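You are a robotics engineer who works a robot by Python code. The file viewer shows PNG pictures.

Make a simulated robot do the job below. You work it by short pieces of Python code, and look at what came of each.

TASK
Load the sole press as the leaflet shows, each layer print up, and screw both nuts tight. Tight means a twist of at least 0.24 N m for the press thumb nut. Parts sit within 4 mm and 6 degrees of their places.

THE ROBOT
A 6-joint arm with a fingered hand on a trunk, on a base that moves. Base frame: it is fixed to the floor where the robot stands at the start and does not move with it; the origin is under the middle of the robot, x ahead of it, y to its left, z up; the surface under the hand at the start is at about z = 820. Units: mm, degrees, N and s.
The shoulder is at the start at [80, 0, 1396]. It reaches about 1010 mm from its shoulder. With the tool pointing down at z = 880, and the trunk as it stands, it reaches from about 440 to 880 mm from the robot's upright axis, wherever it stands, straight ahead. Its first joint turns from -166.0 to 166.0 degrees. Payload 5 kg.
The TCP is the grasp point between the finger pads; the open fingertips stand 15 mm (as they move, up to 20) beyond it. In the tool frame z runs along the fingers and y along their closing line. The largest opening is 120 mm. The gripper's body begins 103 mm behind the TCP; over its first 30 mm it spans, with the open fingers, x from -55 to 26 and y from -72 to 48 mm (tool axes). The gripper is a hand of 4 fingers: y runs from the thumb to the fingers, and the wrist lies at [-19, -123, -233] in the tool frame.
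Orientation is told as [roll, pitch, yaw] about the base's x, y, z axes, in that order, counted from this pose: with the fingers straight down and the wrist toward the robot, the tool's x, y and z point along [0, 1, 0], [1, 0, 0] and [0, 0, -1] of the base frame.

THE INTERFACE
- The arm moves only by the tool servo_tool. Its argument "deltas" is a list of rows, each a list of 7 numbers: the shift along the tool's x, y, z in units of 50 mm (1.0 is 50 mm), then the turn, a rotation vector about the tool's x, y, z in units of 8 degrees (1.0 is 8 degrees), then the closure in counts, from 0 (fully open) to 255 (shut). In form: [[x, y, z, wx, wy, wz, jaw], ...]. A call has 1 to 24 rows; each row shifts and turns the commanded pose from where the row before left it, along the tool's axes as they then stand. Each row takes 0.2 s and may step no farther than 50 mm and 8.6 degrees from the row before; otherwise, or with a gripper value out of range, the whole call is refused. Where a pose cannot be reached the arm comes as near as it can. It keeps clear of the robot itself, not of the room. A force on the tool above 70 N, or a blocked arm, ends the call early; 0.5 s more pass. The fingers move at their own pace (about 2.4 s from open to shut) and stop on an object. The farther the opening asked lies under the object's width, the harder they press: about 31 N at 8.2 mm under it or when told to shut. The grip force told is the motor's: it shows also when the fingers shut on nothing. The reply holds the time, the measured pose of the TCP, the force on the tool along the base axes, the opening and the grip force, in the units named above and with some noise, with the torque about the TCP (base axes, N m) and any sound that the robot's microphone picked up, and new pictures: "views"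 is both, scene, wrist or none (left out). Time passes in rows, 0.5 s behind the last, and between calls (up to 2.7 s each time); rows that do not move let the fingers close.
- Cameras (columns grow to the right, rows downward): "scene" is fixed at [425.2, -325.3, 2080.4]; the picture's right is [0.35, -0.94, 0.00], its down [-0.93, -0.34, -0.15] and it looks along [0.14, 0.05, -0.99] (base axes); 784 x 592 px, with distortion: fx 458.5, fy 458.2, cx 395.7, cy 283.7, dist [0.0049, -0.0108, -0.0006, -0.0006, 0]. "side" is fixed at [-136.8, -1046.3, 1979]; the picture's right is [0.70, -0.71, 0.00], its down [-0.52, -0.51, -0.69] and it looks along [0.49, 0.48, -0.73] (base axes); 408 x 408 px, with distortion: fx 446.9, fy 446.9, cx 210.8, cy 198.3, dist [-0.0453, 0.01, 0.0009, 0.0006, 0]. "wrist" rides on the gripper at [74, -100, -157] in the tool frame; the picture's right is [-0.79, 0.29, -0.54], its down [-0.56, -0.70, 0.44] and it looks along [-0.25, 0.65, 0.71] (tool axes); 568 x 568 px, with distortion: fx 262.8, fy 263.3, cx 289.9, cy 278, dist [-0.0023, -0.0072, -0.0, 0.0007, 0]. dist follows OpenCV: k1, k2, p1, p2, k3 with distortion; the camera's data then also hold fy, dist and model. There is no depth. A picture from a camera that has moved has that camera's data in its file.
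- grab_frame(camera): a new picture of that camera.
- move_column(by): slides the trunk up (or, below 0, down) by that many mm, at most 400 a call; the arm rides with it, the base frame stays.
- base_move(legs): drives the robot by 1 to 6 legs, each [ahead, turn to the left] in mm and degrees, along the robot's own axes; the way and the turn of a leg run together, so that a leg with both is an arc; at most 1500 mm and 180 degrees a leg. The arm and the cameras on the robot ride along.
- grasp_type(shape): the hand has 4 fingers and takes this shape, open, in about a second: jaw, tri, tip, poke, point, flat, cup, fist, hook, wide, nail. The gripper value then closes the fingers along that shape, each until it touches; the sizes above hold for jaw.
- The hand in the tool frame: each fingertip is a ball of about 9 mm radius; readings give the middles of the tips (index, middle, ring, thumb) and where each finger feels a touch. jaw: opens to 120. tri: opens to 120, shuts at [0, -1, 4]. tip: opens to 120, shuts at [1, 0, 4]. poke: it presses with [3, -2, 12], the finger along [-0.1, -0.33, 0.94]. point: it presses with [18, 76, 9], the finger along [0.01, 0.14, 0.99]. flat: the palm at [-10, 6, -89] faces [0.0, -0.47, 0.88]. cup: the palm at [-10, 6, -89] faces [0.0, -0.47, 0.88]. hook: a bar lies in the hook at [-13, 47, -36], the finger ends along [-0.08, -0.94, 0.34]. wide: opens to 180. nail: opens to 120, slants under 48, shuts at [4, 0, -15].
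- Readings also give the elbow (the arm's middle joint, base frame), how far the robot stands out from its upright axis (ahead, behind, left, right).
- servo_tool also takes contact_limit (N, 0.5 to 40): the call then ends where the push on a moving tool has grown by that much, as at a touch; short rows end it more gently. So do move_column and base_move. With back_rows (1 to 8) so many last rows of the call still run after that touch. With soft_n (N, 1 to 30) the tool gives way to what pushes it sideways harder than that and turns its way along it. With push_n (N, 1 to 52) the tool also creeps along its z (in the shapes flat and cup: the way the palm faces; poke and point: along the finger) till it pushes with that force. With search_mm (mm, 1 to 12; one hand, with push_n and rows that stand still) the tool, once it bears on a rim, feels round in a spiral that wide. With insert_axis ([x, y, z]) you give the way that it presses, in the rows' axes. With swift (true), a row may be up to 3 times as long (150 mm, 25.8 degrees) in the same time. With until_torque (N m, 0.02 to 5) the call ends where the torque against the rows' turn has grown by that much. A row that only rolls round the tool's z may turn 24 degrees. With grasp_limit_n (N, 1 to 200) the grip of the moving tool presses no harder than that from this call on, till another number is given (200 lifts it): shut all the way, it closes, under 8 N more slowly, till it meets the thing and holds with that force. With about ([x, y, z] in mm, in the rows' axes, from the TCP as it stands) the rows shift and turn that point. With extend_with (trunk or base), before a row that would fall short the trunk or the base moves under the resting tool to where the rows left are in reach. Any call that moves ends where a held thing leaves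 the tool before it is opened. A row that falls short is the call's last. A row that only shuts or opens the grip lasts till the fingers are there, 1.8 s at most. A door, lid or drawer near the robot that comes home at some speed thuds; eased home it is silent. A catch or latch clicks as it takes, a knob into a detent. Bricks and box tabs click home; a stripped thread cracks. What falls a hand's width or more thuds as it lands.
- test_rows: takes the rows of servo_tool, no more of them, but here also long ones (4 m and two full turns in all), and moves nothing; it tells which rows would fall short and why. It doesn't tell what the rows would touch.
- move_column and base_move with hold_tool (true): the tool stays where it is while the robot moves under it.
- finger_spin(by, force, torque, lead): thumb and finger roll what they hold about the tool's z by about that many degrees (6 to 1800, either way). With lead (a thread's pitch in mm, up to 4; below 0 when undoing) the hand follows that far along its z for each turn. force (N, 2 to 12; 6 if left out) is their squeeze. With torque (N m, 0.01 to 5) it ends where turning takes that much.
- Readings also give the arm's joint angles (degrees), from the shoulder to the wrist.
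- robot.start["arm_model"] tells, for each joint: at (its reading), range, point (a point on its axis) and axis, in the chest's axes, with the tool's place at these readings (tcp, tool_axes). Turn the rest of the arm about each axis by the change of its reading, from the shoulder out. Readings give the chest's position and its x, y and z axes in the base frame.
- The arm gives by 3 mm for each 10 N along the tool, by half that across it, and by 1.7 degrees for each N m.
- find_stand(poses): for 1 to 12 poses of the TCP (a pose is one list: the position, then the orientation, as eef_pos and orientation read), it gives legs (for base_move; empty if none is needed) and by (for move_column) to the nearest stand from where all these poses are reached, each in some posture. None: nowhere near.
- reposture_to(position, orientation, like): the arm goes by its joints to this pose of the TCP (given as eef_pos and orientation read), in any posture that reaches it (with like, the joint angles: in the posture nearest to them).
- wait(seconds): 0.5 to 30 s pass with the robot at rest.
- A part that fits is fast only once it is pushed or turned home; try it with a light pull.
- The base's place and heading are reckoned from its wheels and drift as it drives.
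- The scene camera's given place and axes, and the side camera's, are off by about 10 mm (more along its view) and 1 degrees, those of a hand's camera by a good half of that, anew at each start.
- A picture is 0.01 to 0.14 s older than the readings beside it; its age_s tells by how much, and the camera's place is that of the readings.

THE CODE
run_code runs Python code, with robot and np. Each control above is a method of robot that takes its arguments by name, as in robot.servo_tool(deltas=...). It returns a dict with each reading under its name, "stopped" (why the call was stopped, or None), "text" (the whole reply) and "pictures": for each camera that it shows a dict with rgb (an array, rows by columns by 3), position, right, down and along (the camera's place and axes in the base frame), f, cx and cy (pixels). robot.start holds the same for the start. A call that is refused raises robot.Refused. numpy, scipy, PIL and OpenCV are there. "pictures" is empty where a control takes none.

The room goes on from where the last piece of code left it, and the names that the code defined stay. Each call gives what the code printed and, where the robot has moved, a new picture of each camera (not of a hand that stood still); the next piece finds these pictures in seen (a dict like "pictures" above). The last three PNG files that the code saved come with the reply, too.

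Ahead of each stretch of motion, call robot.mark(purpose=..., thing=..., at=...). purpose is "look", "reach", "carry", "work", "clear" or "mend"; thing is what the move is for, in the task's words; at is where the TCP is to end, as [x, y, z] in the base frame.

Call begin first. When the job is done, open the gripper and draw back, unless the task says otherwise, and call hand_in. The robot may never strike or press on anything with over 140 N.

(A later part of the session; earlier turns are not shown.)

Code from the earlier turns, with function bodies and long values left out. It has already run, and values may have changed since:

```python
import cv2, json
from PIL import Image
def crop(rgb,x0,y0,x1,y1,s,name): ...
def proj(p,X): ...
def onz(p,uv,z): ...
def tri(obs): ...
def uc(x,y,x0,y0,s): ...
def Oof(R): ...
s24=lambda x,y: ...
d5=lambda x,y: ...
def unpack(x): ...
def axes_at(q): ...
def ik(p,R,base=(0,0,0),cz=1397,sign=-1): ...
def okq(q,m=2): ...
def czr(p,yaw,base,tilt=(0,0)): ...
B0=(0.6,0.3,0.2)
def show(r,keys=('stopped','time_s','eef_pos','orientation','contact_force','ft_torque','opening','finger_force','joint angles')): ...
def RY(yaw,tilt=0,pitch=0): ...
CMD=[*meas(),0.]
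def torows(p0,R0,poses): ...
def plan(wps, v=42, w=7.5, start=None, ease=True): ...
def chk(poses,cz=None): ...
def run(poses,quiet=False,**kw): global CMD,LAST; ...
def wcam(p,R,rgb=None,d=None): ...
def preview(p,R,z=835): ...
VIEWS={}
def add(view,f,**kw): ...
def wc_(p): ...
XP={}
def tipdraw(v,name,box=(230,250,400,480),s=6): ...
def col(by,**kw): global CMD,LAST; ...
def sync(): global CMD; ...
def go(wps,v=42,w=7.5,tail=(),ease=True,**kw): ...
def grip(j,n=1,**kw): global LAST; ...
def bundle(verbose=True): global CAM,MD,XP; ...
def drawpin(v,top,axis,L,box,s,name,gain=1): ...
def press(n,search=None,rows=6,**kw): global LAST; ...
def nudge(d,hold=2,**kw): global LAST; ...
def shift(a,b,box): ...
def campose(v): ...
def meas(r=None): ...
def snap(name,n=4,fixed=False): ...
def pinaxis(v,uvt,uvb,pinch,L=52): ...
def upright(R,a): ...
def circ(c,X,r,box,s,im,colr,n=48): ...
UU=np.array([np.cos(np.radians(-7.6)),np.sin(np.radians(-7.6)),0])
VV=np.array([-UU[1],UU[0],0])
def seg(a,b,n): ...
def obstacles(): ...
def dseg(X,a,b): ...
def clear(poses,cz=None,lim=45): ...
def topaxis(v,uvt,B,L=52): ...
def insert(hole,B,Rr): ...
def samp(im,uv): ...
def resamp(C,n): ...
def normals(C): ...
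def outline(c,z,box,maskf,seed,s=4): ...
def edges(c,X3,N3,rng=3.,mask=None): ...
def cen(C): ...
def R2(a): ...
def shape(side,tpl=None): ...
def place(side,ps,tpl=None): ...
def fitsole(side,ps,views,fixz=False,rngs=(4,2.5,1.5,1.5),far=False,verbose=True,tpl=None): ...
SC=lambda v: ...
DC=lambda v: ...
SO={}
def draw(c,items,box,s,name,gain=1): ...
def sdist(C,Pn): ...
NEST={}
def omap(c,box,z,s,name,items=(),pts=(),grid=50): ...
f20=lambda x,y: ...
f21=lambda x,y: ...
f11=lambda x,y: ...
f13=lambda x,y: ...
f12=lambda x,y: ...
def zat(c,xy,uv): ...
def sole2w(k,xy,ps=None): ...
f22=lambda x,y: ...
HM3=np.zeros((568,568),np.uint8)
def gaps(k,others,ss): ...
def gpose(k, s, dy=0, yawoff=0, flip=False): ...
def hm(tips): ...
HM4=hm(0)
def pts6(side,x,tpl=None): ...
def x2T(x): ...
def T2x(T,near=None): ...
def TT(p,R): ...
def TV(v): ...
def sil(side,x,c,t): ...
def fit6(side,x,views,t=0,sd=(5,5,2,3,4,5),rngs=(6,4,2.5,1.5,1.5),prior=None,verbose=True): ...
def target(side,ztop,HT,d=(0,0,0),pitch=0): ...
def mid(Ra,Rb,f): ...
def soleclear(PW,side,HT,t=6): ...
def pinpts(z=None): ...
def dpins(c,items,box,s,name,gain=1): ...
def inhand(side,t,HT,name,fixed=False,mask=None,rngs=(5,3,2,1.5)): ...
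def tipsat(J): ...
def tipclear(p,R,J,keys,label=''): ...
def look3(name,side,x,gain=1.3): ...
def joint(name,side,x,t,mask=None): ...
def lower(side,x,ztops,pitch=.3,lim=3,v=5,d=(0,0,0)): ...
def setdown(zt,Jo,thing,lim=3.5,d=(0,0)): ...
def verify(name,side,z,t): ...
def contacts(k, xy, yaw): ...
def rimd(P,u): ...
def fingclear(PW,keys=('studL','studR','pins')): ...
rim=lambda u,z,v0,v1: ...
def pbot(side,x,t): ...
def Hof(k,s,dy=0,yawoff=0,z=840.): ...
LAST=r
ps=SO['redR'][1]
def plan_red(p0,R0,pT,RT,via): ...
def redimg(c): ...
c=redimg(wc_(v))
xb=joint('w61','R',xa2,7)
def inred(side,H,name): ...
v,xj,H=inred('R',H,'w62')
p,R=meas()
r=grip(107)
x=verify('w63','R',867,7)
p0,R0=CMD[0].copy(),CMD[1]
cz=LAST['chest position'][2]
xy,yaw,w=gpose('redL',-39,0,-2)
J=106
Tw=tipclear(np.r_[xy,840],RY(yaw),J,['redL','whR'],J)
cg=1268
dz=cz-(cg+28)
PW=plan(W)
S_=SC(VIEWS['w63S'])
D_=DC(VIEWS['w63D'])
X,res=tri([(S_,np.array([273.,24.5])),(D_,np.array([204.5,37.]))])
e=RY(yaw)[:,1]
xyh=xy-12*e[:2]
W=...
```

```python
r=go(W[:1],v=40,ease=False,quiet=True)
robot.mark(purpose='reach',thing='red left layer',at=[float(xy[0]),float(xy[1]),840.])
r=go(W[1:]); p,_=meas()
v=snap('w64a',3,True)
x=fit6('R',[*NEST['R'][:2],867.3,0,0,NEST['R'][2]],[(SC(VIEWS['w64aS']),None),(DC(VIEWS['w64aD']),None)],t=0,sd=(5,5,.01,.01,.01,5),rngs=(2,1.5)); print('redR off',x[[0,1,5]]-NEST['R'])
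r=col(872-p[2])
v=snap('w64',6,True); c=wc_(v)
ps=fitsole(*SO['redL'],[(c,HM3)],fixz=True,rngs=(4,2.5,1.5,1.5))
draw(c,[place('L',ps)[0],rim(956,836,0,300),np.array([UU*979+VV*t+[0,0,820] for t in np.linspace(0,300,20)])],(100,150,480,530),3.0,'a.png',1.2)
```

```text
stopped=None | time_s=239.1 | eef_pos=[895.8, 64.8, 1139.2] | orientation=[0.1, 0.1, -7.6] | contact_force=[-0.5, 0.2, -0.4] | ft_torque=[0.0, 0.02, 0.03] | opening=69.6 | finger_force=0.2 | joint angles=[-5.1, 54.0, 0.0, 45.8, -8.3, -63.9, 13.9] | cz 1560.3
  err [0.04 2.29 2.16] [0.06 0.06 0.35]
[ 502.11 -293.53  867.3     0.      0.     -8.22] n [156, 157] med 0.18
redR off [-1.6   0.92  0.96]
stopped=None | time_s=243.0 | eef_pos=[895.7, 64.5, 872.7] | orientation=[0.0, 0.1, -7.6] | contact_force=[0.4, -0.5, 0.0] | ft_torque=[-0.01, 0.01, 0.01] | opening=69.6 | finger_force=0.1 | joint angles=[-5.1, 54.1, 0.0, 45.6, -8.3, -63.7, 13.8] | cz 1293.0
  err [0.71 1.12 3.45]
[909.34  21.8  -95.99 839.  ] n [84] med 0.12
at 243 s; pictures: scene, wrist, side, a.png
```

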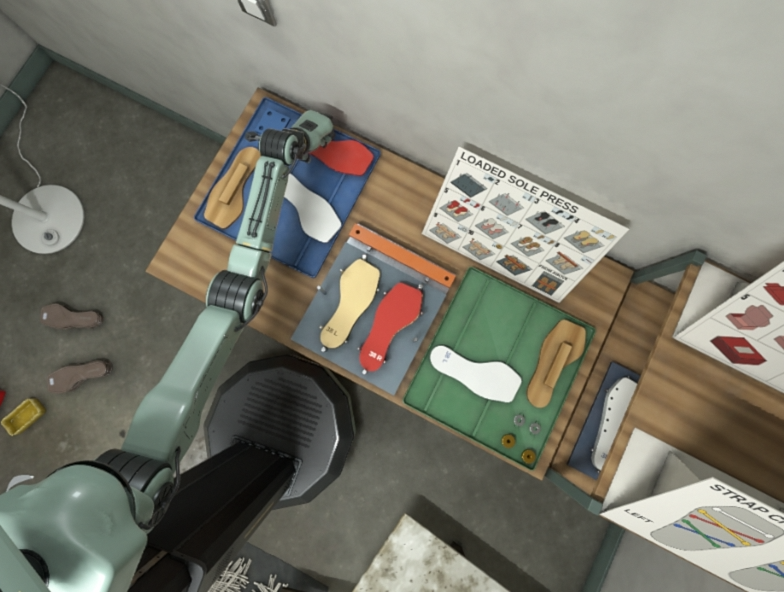

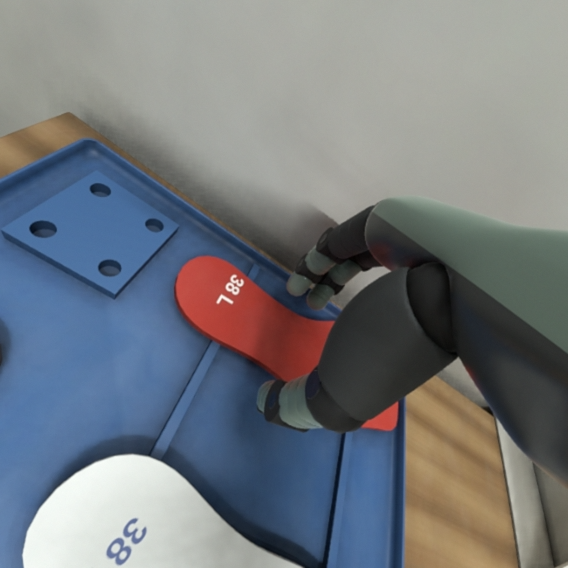

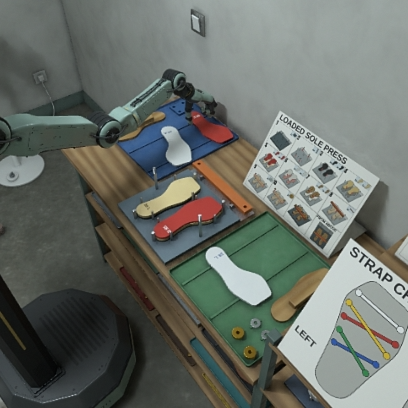

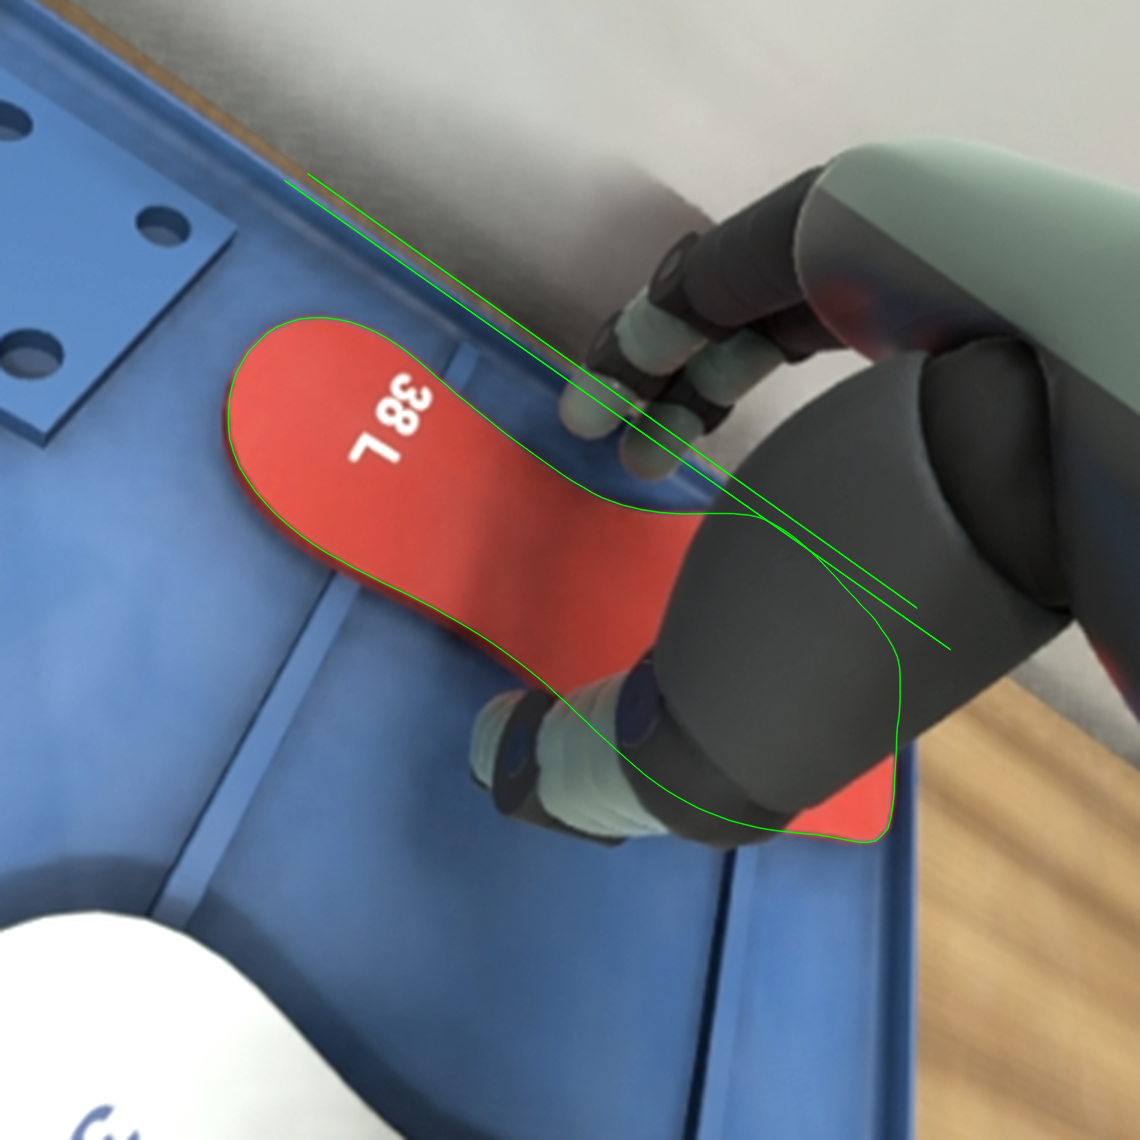

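```python
SO['redL']=('L',(ps+SO['redL'][1])/2); xy,yaw,w=gpose('redL',-39,0,-2); R=RY(yaw); print(xy,yaw)
r=go([(np.r_[xy,857],R,106),(np.r_[xy,840.2],R,106)],v=6,ease=False,contact_limit=3); print(r.get('touch'))
def depth(k,name,J):
    side,ps=SO[k]; v=snap(name,6,False)
    x=fit6(side,[ps[0],ps[1],ps[3],0,0,ps[2]],[(wc_(v),HM3)],t=0,sd=(5,5,3,.5,.5,5),rngs=(4,3,2,1.5)); HT=np.linalg.inv(TV(v))@x2T(x); print(v['eef'],'in hand',T2x(HT))
    Tw=v['eef']+tipsat(J)@v['R'].T; print('tips from edge',sdist(pts6(side,x)[0],Tw[:,:2]),Tw[:,2]); return v,x,HT
v,x,HT=depth('redL','w65',106)
```

```text
[906.89  61.56] -7.923536666328701
stopped=None | time_s=245.0 | eef_pos=[905.7, 61.6, 840.1] | orientation=[0.0, 0.2, -7.9] | contact_force=[-0.2, -0.3, 0.3] | ft_torque=[-0.01, 0.03, 0.01] | opening=69.5 | finger_force=0.0 | joint angles=[-4.9, 57.8, 0.0, 32.5, -9.4, -54.5, 15.9] | cz 1293.1
  err [-1.2   0.26 -0.14] [ 0.02  0.17 -0.08]
[None, [-15.5, 41.7, 14.2], None, None]
[908.56  21.71 839.23  -0.16   0.01 -96.03] n [89] med 0.14
[905.69  61.82 840.06] in hand [ -39.31    8.44    0.81 -179.99   -0.01  178.02]
tips from edge [14.27 12.57 17.43] [835.23 835.14 837.  ]
at 245 s; pictures: scene, wrist, side
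```

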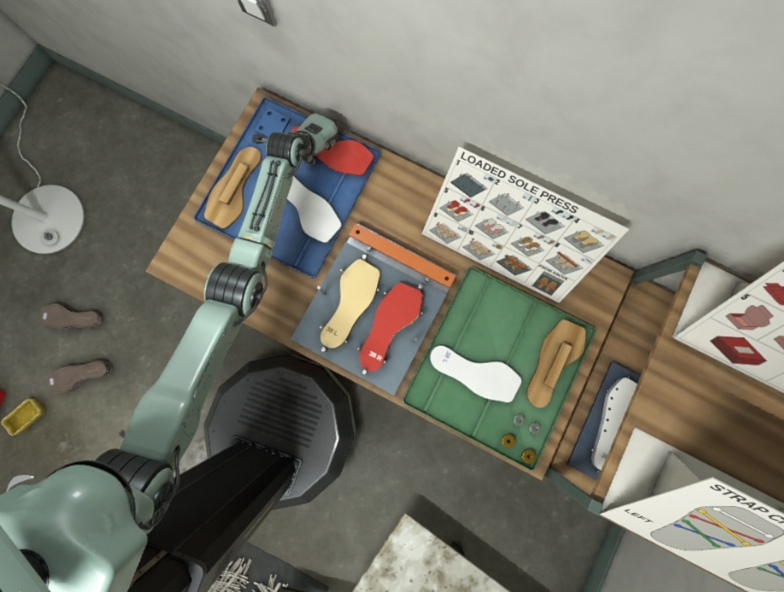

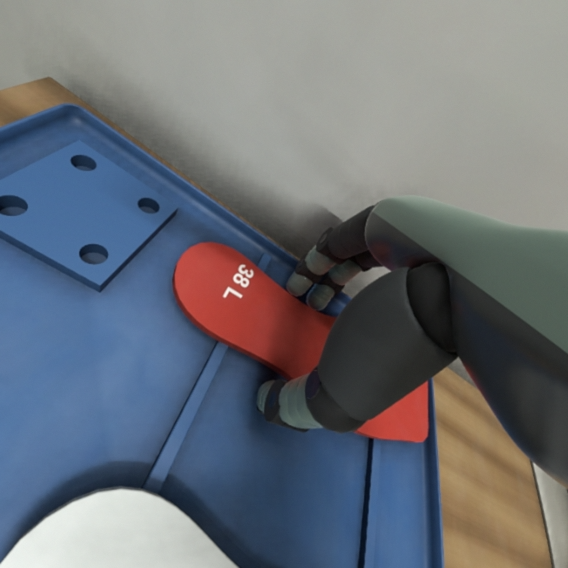

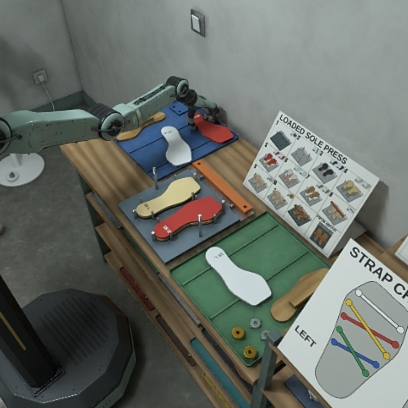

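```python
r=grip(255,2,grasp_limit_n=20)
robot.mark(purpose='carry',thing='red left layer',at=[484.,-180.,868.])
sync(); p0,R0=CMD[0].copy(),CMD[1]; e=R0[:,1]
r=run([(p0+[0,0,5],R0,255),(p0-3*e+[0,0,18],R0,255),(p0-14*e+[0,0,40],R0,255)]); print(r.get('touch'),r['fingertips'])
v=snap('w66',6,False); x=fit6('L',T2x(TV(v)@HT),[(redimg(wc_(v)),HM4)],t=7,rngs=(8,6,4,3,2,1.5)); x=fit6('L',x,[(wc_(v),HM4)],t=7,rngs=(1.5,1.5)); H=np.linalg.inv(TV(v))@x2T(x); print(T2x(H))
draw(wc_(v),[pts6('L',x)[0],pbot('L',x,7)],(130,180,480,530),3.0,'a.png',1.2)
HT=H; sync(); cz=LAST['chest position'][2]; up=1560-cz
p0,R0=CMD[0]+[0,0,up],CMD[1]
pT,RT=target('L',908,HT,pitch=-1.2); print(pT,Oof(RT),p0)
W=plan_red(p0,R0,pT,RT,[([720,-50,1110],RY(22),255),([540,-160,1015],RY(54),255)])
PW=plan(W,v=36,w=6.5,start=[p0,R0,255]); chk(PW,1560); clear(PW,1560); soleclear(PW,'L',HT,7); fingclear([(p,R,125) for p,R,j in PW])
print([round(ik(p,R,B0,1560)[5]) for p,R,j in PW])
p,R=target('L',867,HT); fingclear([(p,R,107)]); print((np.r_[XP['studL'][:2],p[2]]-p)@R)
```

```text
stopped=None | time_s=246.3 | eef_pos=[905.8, 61.6, 840.1] | orientation=[0.0, 0.2, -7.9] | contact_force=[-0.5, -0.4, 0.0] | ft_torque=[0.01, -0.04, -0.01] | opening=53.5 | finger_force=20.6 | joint angles=[-4.9, 57.7, 0.0, 32.6, -9.4, -54.5, 15.9] | cz 1293.1
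  tips [[11.3, 33.4, 5.0], [-10.3, 36.1, 4.6], [-32.5, -8.2, -69.1], [0.6, -37.3, 2.5]] {'touch': [[11.9, 27.9, 4.8], [-11.9, 30.0, 4.9], None, [1.0, -30.0, 3.0]]}
stopped=None | time_s=247.4 | eef_pos=[891.1, 63.1, 880.0] | orientation=[0.1, 0.1, -7.9] | contact_force=[-0.3, -0.3, -0.7] | ft_torque=[0.0, 0.0, -0.02] | opening=51.8 | finger_force=20.3 | joint angles=[-5.1, 53.3, 0.0, 48.2, -8.5, -65.6, 14.2] | cz 1293.1
  err [ 0.71  0.5  -1.82] [ 0.01 -0.08  0.07]
[[10.7, 28.1, 5.0], [-13.4, 29.8, 4.9], None, [0.3, -31.0, 3.0]] [[11.3, 33.4, 5.0], [-10.3, 36.1, 4.6], [-32.7, -5.6, -77.1], [-0.2, -36.9, 3.9]]
[894.09  23.56 874.97  -1.28   0.53 -96.03] n [82] med 0.16
[893.01  23.79 876.61  -0.44   0.96 -95.78] n [83] med 0.17
[-40.04   5.96   1.6  179.62  -0.94 177.86]
[ 481.22 -176.48  908.07] [-2.12 -0.46 79.78] [ 892.63   64.27 1145.13]
19 rows; q min [  -4.   14.    0.   55.   -6. -110. -114.] max [ 39.  50.   0.  94.  39. -68.   9.]
clearance {}
sole clearance {'studL': (38, 18), 'pins': (15, 18)}
finger clearance {(1, 'studL'): (28, 18)}
[-68, -73, -76, -79, -82, -85, -87, -90, -92, -95, -97, -100, -102, -105, -108, -110, -110, -106, -105]
finger clearance {(1, 'studL'): (24, 0)}
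[-25.91  81.41   1.01]
at 247 s; pictures: scene, wrist, side, a.png
```

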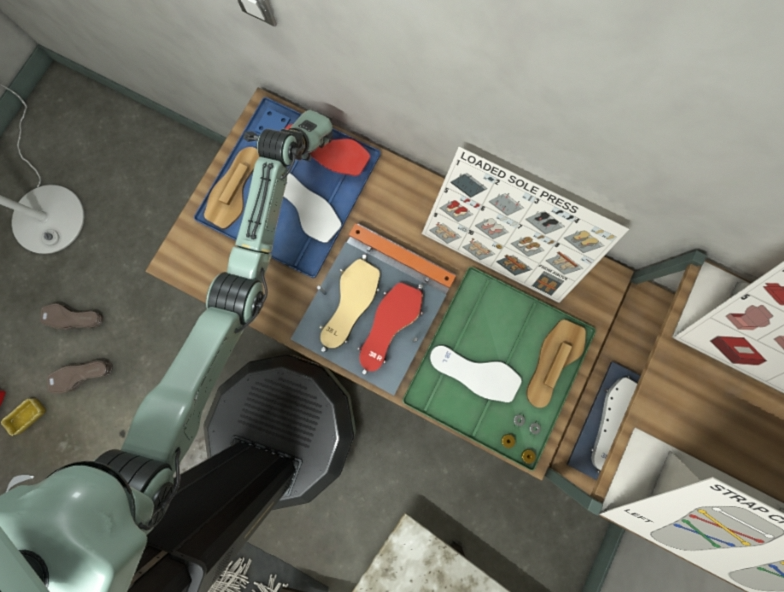

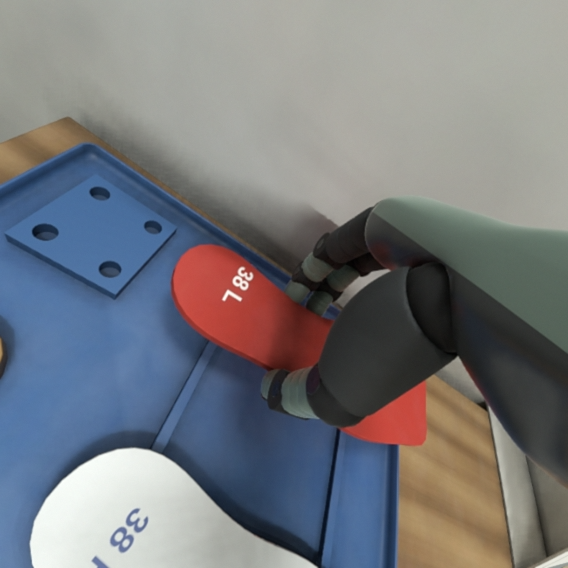

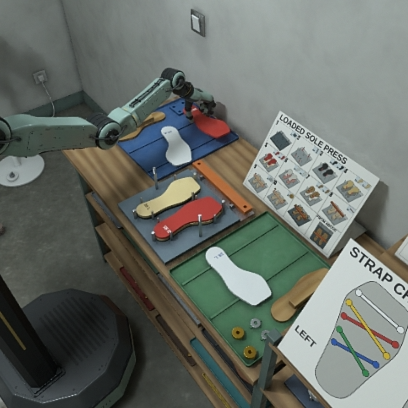

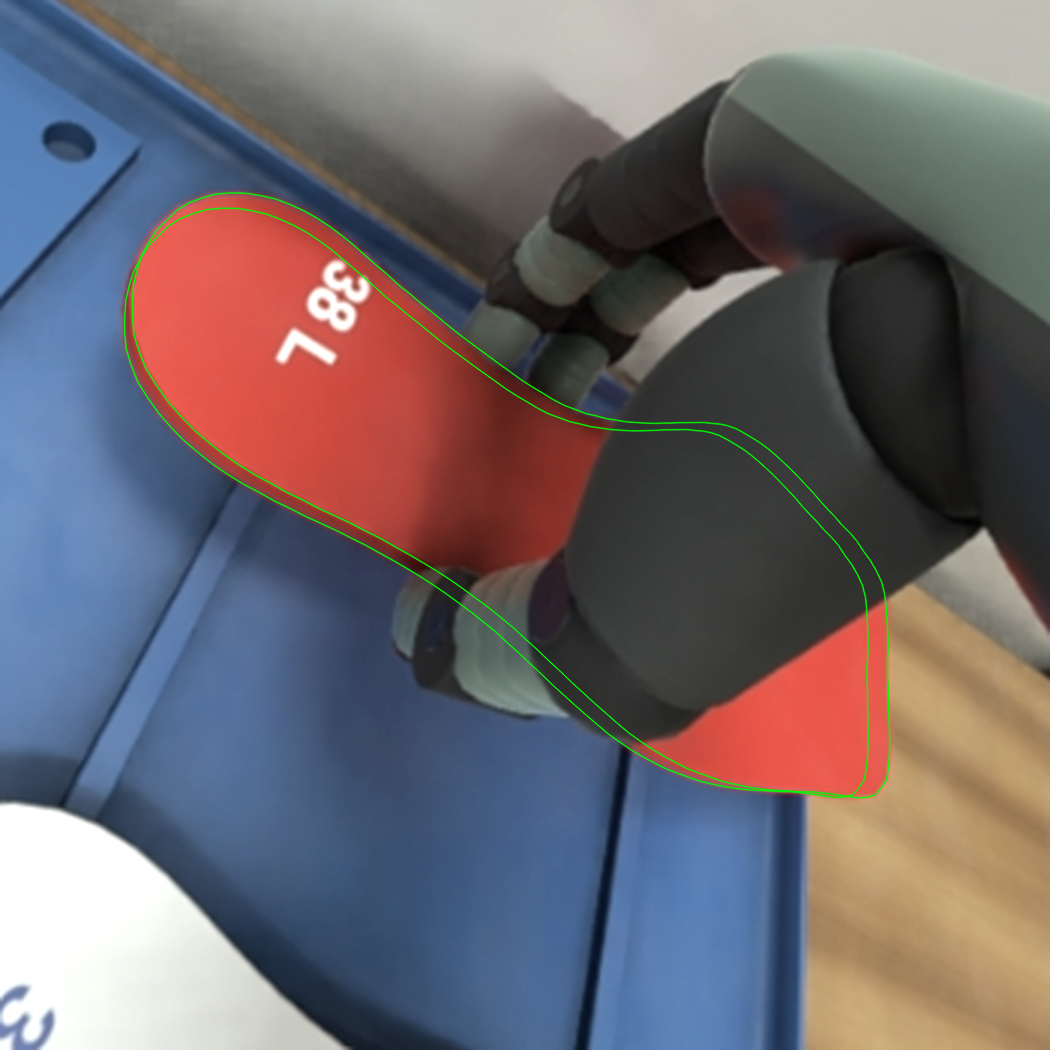

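```python
v=VIEWS['w43']; S_=SC(VIEWS['w43S'])
for px in ((540,515),(520,555),(535,598),(515,636)):
    print(px,[np.round((onz(S_,uc(*px,295,240,7),v['eef'][2]+h)-v['eef'])@v['R'],0).tolist() for h in (40,70)])
v=VIEWS['w45']; crop(VIEWS['w45S']['rgb'],335,295,395,355,14,'a.png'); S_=SC(VIEWS['w45S'])
im=np.array(Image.open('a.png'))
for y in (50,60,70,80):
    for xx in (-40,-22,0,20):
        uv=proj(S_,v['eef']+v['R']@[xx,y,-55.]); cv2.circle(im,tuple(int(a) for a in (uv-[335,295]+.5)*14),3,(255,255,0),-1)
Image.fromarray(im).save('a.png')
```

```text
(540, 515) [[23.0, 58.0, -41.0], [22.0, 60.0, -71.0]]
(520, 555) [[7.0, 59.0, -42.0], [7.0, 60.0, -72.0]]
(535, 598) [[-4.0, 71.0, -43.0], [-4.0, 72.0, -73.0]]
(515, 636) [[-19.0, 71.0, -43.0], [-18.0, 72.0, -73.0]]
at 247 s; pictures: a.png
```

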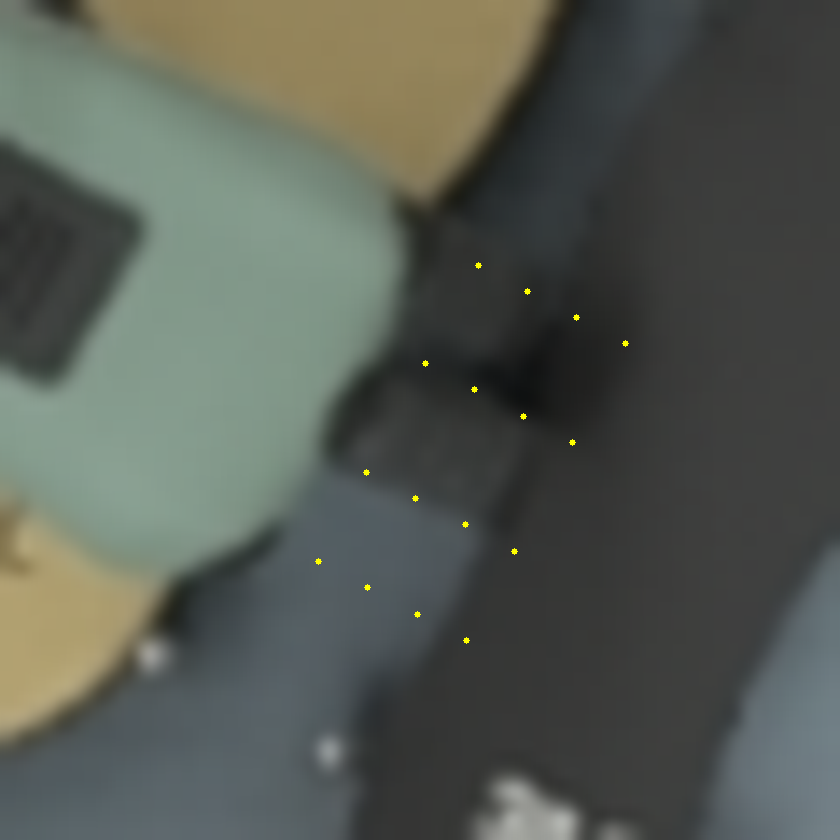

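```python
ims=[]
for nm in ('w61','w63','w54','w55'):
    v=VIEWS[nm]; S_=SC(VIEWS[nm+'S']); c0=proj(S_,v['eef']+v['R']@[-10,60,-50.]).astype(int)-14
    im=np.array(crop(np.clip(S_['rgb']*1.5,0,255).astype(np.uint8),c0[0],c0[1],c0[0]+28,c0[1]+28,20,'a.png'))
    for y in (60,70,80):
        for xx in (-30,-20,0,20):
            uv=proj(S_,v['eef']+v['R']@[xx,y,-45.]); cv2.circle(im,tuple(int(a) for a in (uv-c0+.5)*20),3,(255,255,0) if (xx,y)!=(-30,80) else (255,0,255),-1)
    ims.append(im); print(nm,v['tips'][1])
Image.fromarray(np.vstack([np.hstack(ims[:2]),np.hstack(ims[2:])])).save('a.png')
```

```text
w61 [-12.4  36.4   4.9]
w63 [-11.6  43.7   5.1]
w54 [-10.5  35.7   5.1]
w55 [-10.5  43.9   4.9]
at 247 s; pictures: a.png
```

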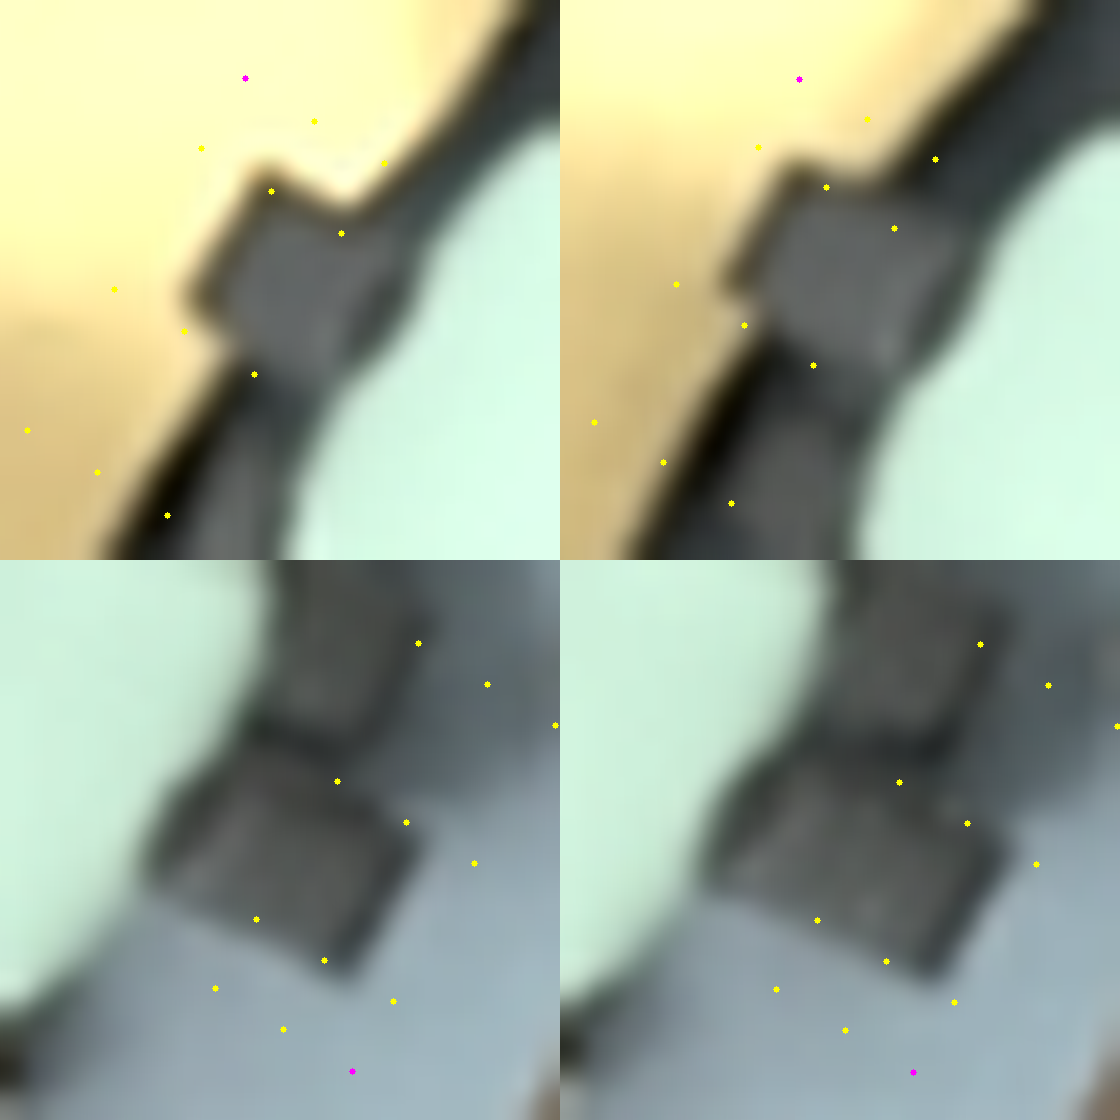

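```python
r=col(up); sync(); print(r.get('touch'))
p0,R0=CMD[0].copy(),CMD[1]
pT,RT=target('L',910,HT,d=(-1,-4,0),pitch=-1.4)
W=plan_red(p0,R0,pT,RT,[([720,-50,1110],RY(22),255),([540,-162,1015],RY(54),255)])
PW=plan(W,v=36,w=6.5); chk(PW); soleclear(PW,'L',HT,7)
if LAST['chest position'][2]>1552:
    r=run(PW); print(r.get('touch'))
    v,xj,H=inred('L',HT,'w67')
    dpins(wc_(v),[pts6('L',xj)[0],pbot('L',xj,7)],(120,170,470,520),3.2,'a.png',1.2)
    dpins(SC(VIEWS['w67S']),[pts6('L',xj)[0]],(295,240,445,390),7,'b.png',1.)
```

```text
stopped=None | time_s=251.0 | eef_pos=[891.8, 63.5, 1144.6] | orientation=[0.0, 0.2, -7.9] | contact_force=[0.1, 0.3, 0.2] | ft_torque=[0.02, -0.02, -0.03] | opening=51.8 | finger_force=20.2 | joint angles=[-5.1, 53.3, 0.0, 48.0, -8.6, -65.5, 14.2] | cz 1561.6
  err [-1.05 -0.93 -0.53]
[[10.7, 27.8, 4.8], [-12.8, 30.3, 4.7], None, [-0.1, -31.1, 3.5]]
19 rows; q min [  -4.   14.    0.   55.   -6. -110. -114.] max [ 40.  50.   0.  94.  39. -68.   9.]
sole clearance {'studL': (41, 18), 'pins': (16, 18)}
stopped=None | time_s=255.2 | eef_pos=[478.0, -176.7, 912.9] | orientation=[-2.0, -0.6, 79.8] | contact_force=[-0.4, -0.4, -0.5] | ft_torque=[0.01, 0.01, 0.0] | opening=51.5 | finger_force=20.1 | joint angles=[38.0, 16.2, 0.0, 74.1, 35.0, -105.2, -113.5] | cz 1561.7
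  err [-2.29  3.82  2.67] [0.24 0.21 0.16]
[[10.3, 28.0, 5.3], [-13.4, 30.0, 4.8], None, [0.2, -30.6, 2.8]]
[ 518.65 -177.73  911.83   -0.26   -0.99   -8.11] n [83] med 0.16
off nest: joint [-3.06 -0.   -0.09] scene [-2.78 -0.47 -0.13] z,roll,pitch [911.67   0.07  -1.11]
in hand [-40.39   5.85   2.45 179.47  -0.98 178.13]
at 255 s; pictures: scene, wrist, side, a.png, b.png
```

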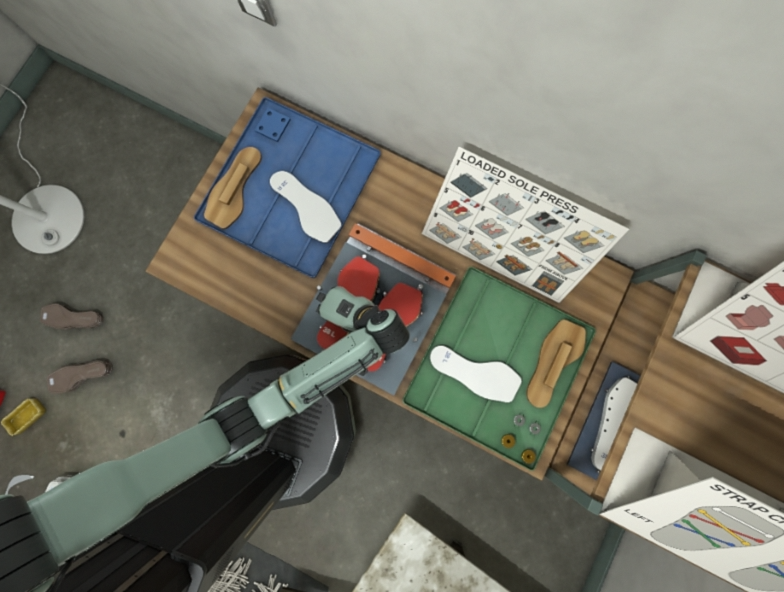

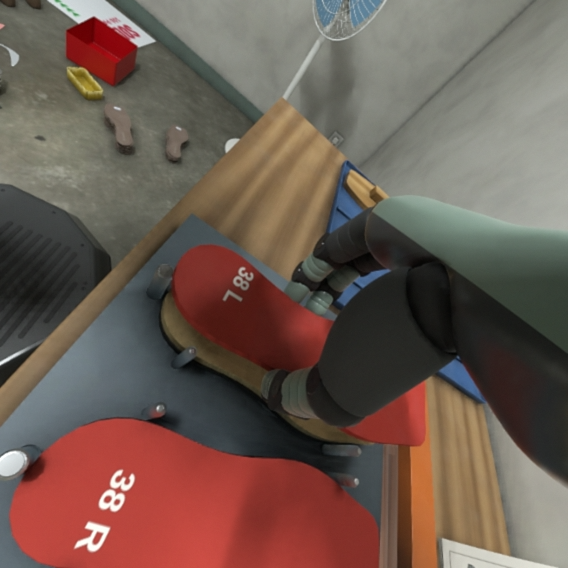

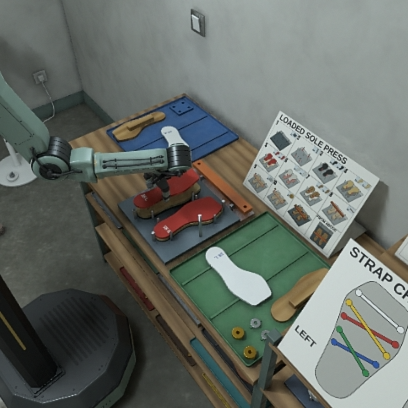

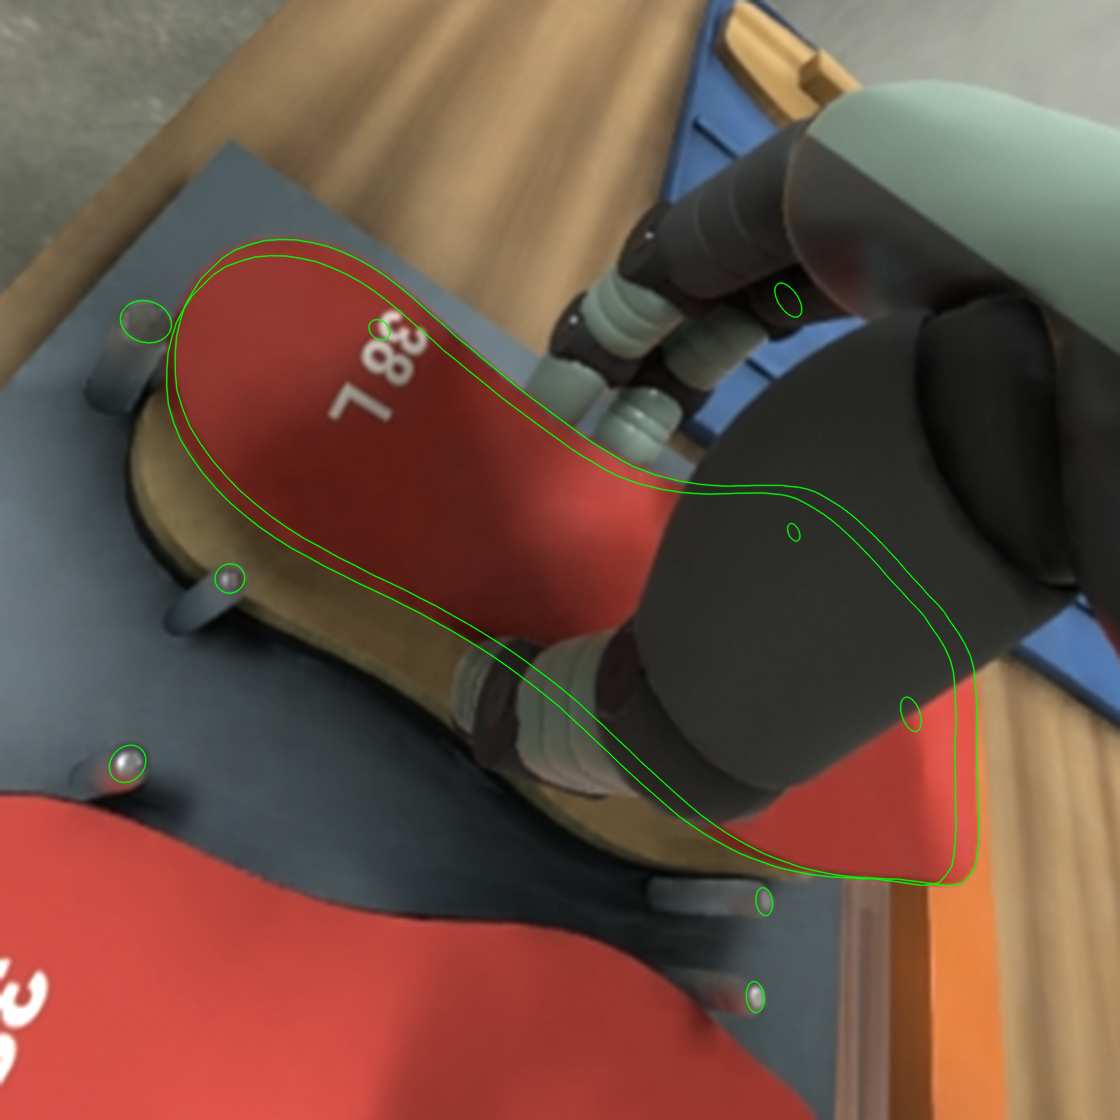

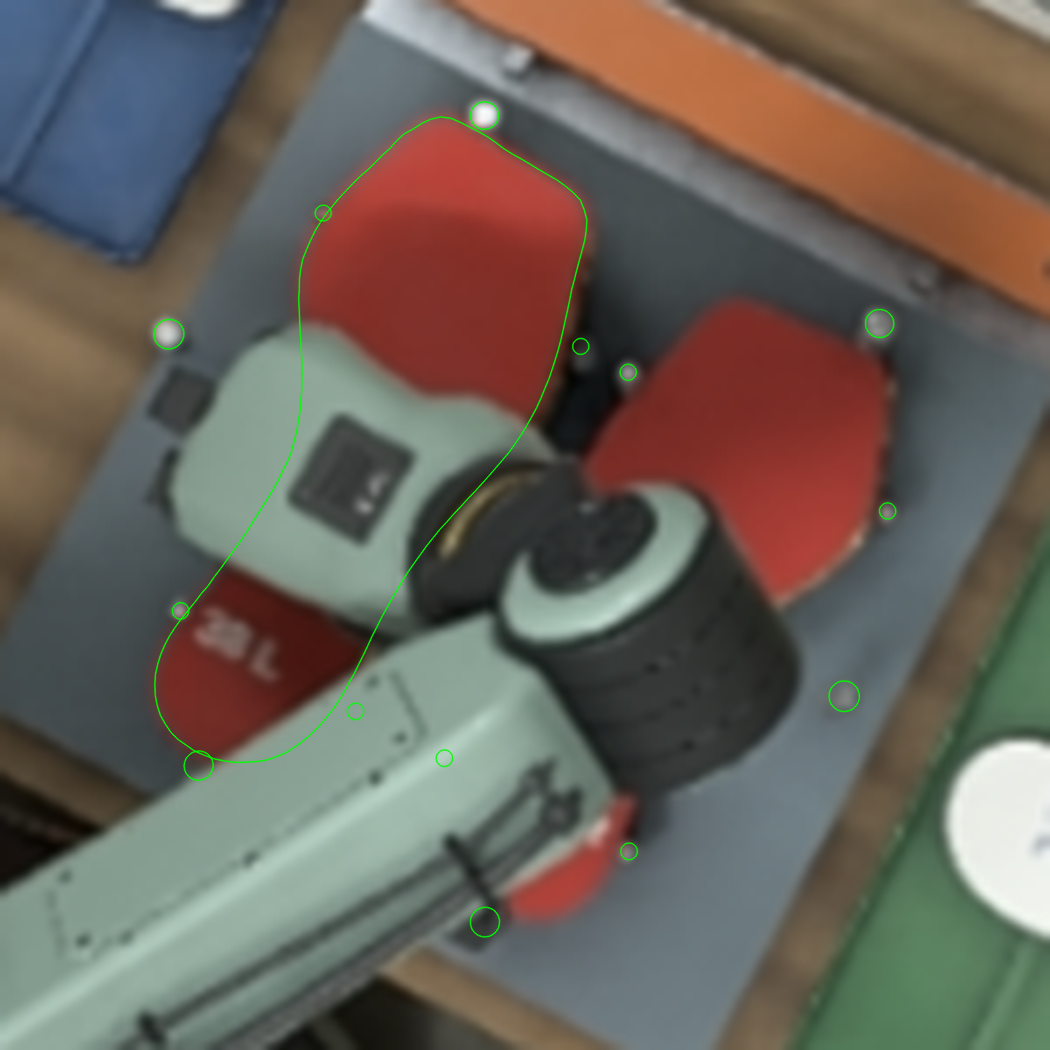

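```python
r=lower('L',xj,[900,881,867.2],pitch=-.5,lim=3.5,d=(0,-.3,0)); print(r.get('touch'))
v,xj,H=inred('L',H,'w68')
dpins(wc_(v),[pts6('L',xj)[0],pbot('L',xj,7)],(120,170,470,520),3.0,'a.png',1.2)
dpins(SC(VIEWS['w68S']),[pts6('L',xj)[0]],(295,240,445,390),6,'b.png',1.)
```

```text
stopped=stopped in row 9: the force on the tool changed by as much as was asked; the commanded pose now lies on the row's line, as far along as the tool got | time_s=257.7 | eef_pos=[483.3, -179.1, 870.8] | orientation=[-1.7, -0.5, 79.7] | contact_force=[-0.8, 0.1, 0.9] | ft_torque=[0.04, -0.01, 0.04] | opening=51.5 | finger_force=20.2 | joint angles=[37.6, 18.3, 0.0, 64.1, 33.8, -98.7, -117.6] | cz 1561.6
  err [ 2.11 -0.33  4.78] [-0.17 -0.23 -0.22]
[[11.5, 28.5, 5.2], [-12.8, 29.3, 5.5], None, [0.1, -31.2, 3.0]]
[ 523.89 -178.04  872.16   -0.21   -0.69   -8.16] n [74] med 0.19
off nest: joint [ 2.09 -1.3   0.9 ] scene [ 1.78 -1.95  0.76] z,roll,pitch [874.28  -3.86   0.91]
in hand [-40.44   5.01   0.31 175.78  -2.65 177.1 ]
at 258 s; pictures: scene, wrist, side, a.png, b.png
```

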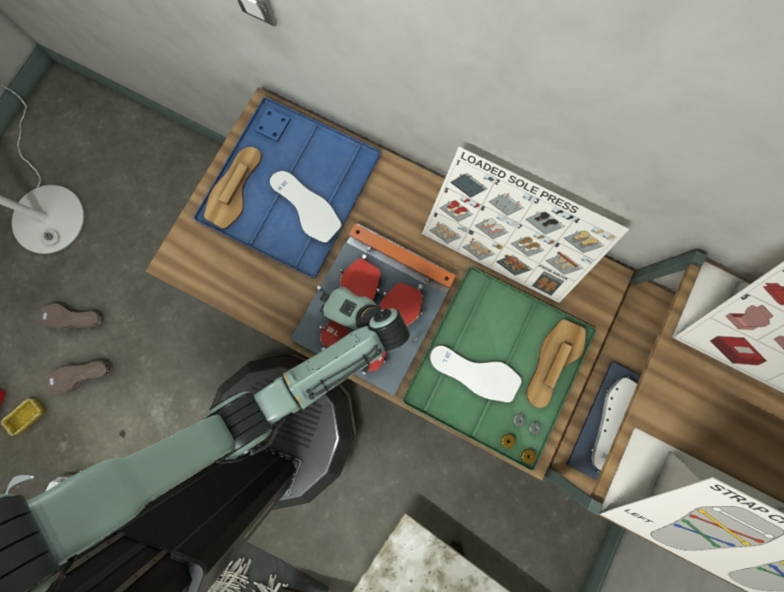

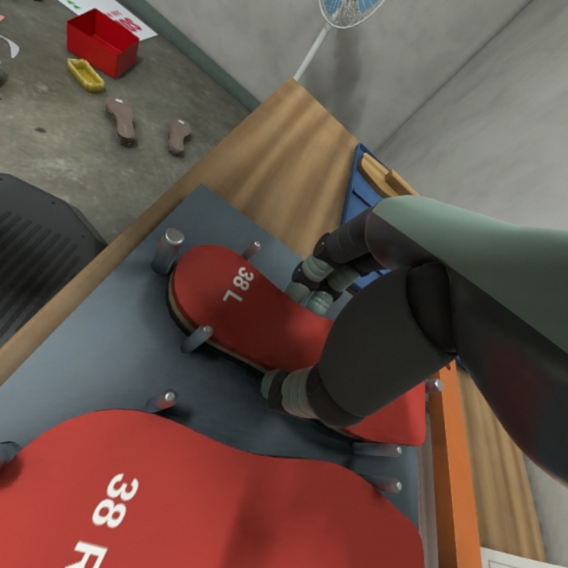

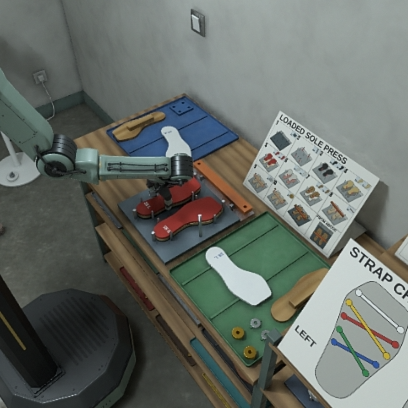

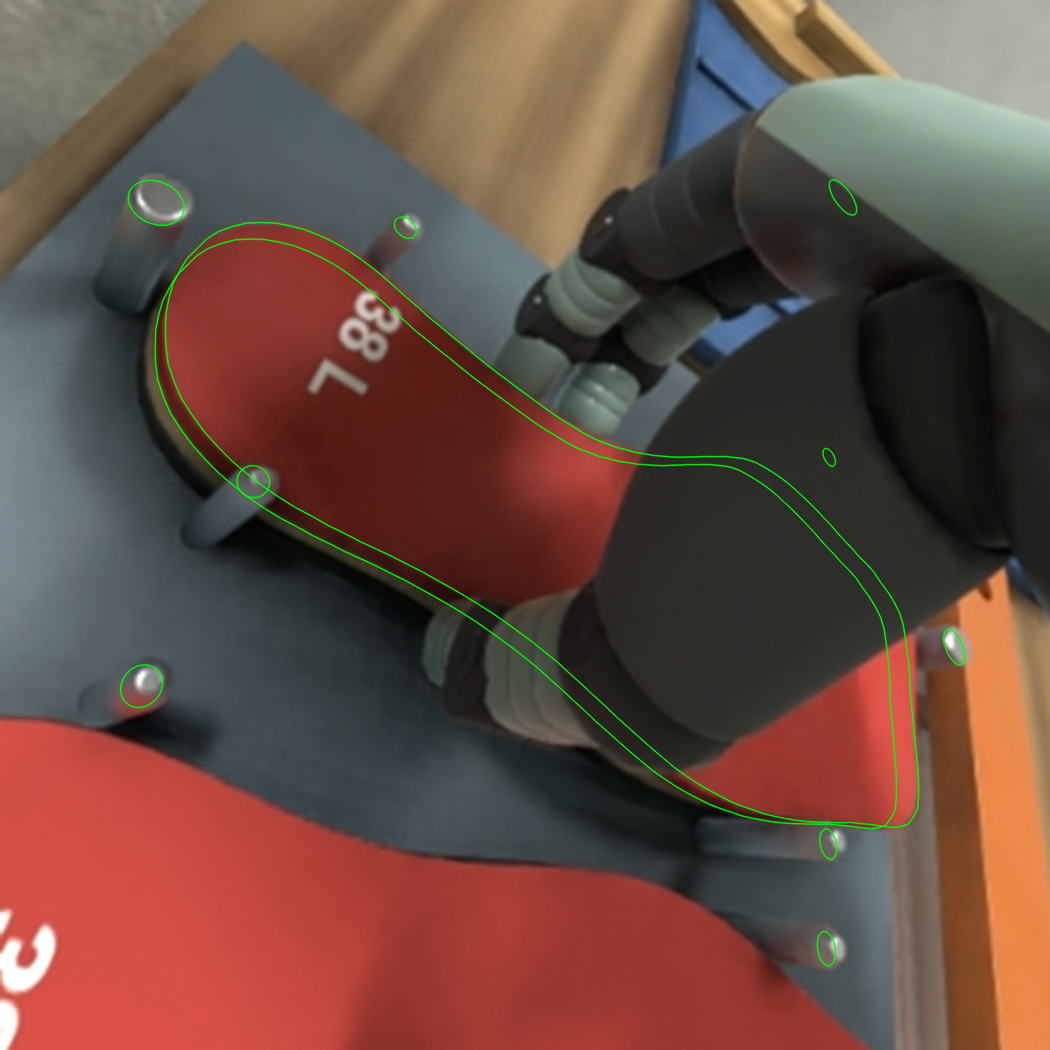

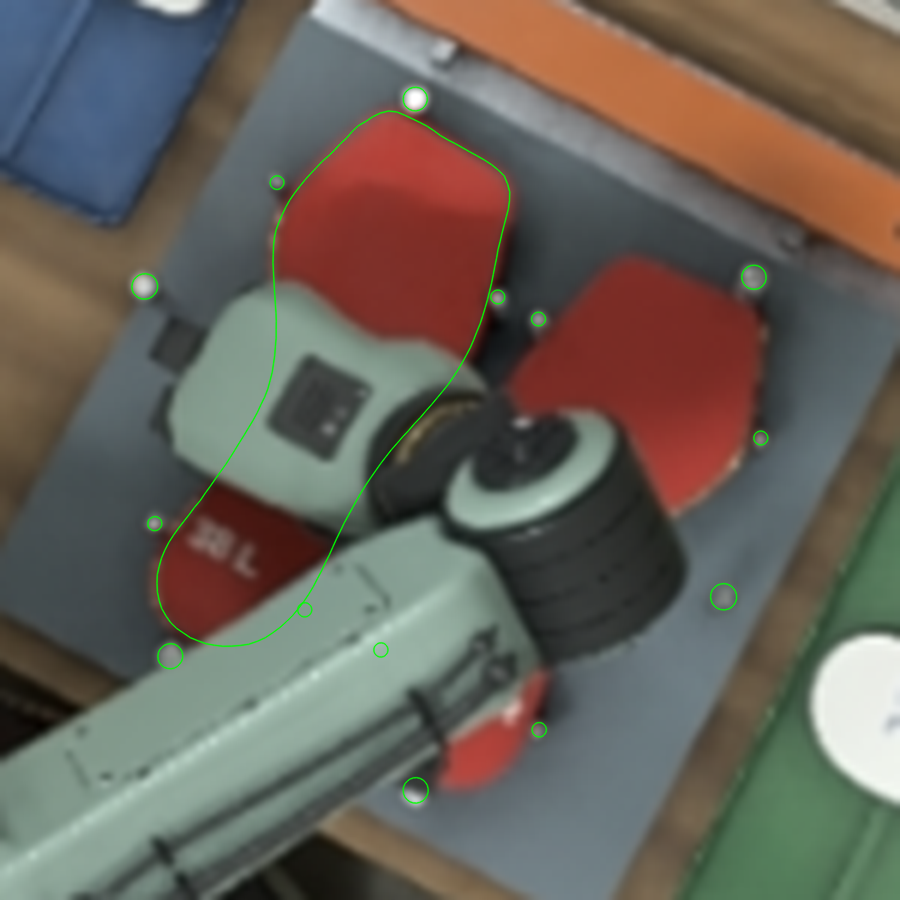

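```python
p,R=meas(); robot.mark(purpose='clear',thing='red left layer',at=[float(p[0]),float(p[1]),945.]); r=grip(112)
v=snap('w69',6,True); x=fit6('L',[*NEST['L'][:2],867.7,0,0,NEST['L'][2]],[(wc_(v),HM3)],t=0,sd=(5,5,2,.5,.5,3),rngs=(3,2,1.5)); print('lies off',x[[0,1,5]]-NEST['L'],x[2:5]); SO.pop('redL',None)
dpins(wc_(v),[pts6('L',x)[0]],(120,170,470,520),3.0,'a.png',1.2)
S_=SC(VIEWS['w69S']); D_=DC(VIEWS['w69D'])
for k in ('whL','whR'):
    ps=fitsole(*SO[k],[(S_,None)],fixz=True,rngs=(2,1.5,1.5))
    for s,yo in ((-32,-4),(-38,-4),(-42,-3),(-45,-3)):
        xy,yaw,w=gpose(k,s,0,yo); print(k,s,np.round(xy,1),round(yaw,1),[a[1] for a in contacts(k,xy,yaw)],czr(np.r_[xy,840],yaw,B0), np.round(np.r_[xy,840]+tipsat(100)@RY(yaw).T)[:,:2].tolist())
```

```text
stopped=None | time_s=259.8 | eef_pos=[483.5, -179.3, 871.2] | orientation=[-1.7, -0.3, 79.7] | contact_force=[-0.3, 0.1, 0.1] | ft_torque=[0.01, -0.04, 0.01] | opening=67.7 | finger_force=0.1 | joint angles=[37.6, 18.3, 0.0, 64.0, 33.7, -98.5, -117.6] | cz 1561.7
  tips [[11.3, 42.5, 4.3], [-10.6, 43.1, 4.4], [-33.0, -7.5, -66.2], [-0.1, -43.3, 4.0]] {}
[ 523.38 -178.14  869.86   -0.19   -0.35   -8.25] n [91] med 0.25
lies off [ 1.67 -0.41 -0.16] [869.86  -0.19  -0.35]
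[ 452.32 -556.16  -95.34  838.8 ] n [160] med 0.22
whL -32 [ 448.4 -524. ] -9.4 [2, 24, -4] (1100, 1540) [[495.0, -521.0], [491.0, -543.0], [402.0, -516.0]]
whL -38 [ 449.3 -518.1] -9.4 [0, 17, -3] (1100, 1540) [[496.0, -515.0], [491.0, -537.0], [403.0, -510.0]]
whL -42 [ 450.  -514.1] -8.4 [-1, 7, -3] (1100, 1540) [[497.0, -510.0], [493.0, -532.0], [404.0, -507.0]]
whL -45 [ 450.5 -511.2] -8.4 [-1, 5, -1] (1100, 1540) [[497.0, -508.0], [493.0, -529.0], [404.0, -504.0]]
[ 731.67   32.38 -114.97  839.  ] n [160] med 0.19
whR -32 [751.3  58.8] -29.0 [11, 19, 3] (1100, 1540) [[796.0, 46.0], [785.0, 27.0], [710.0, 82.0]]
whR -38 [753.5  64.4] -29.0 [8, 18, 6] (1100, 1540) [[799.0, 51.0], [787.0, 32.0], [713.0, 87.0]]
whR -42 [754.9  68.1] -28.0 [6, 14, 6] (1100, 1540) [[800.0, 56.0], [789.0, 37.0], [714.0, 90.0]]
whR -45 [756.  71.] -28.0 [4, 12, 7] (1100, 1540) [[801.0, 59.0], [790.0, 40.0], [715.0, 93.0]]
at 260 s; pictures: scene, wrist, side, a.png
```

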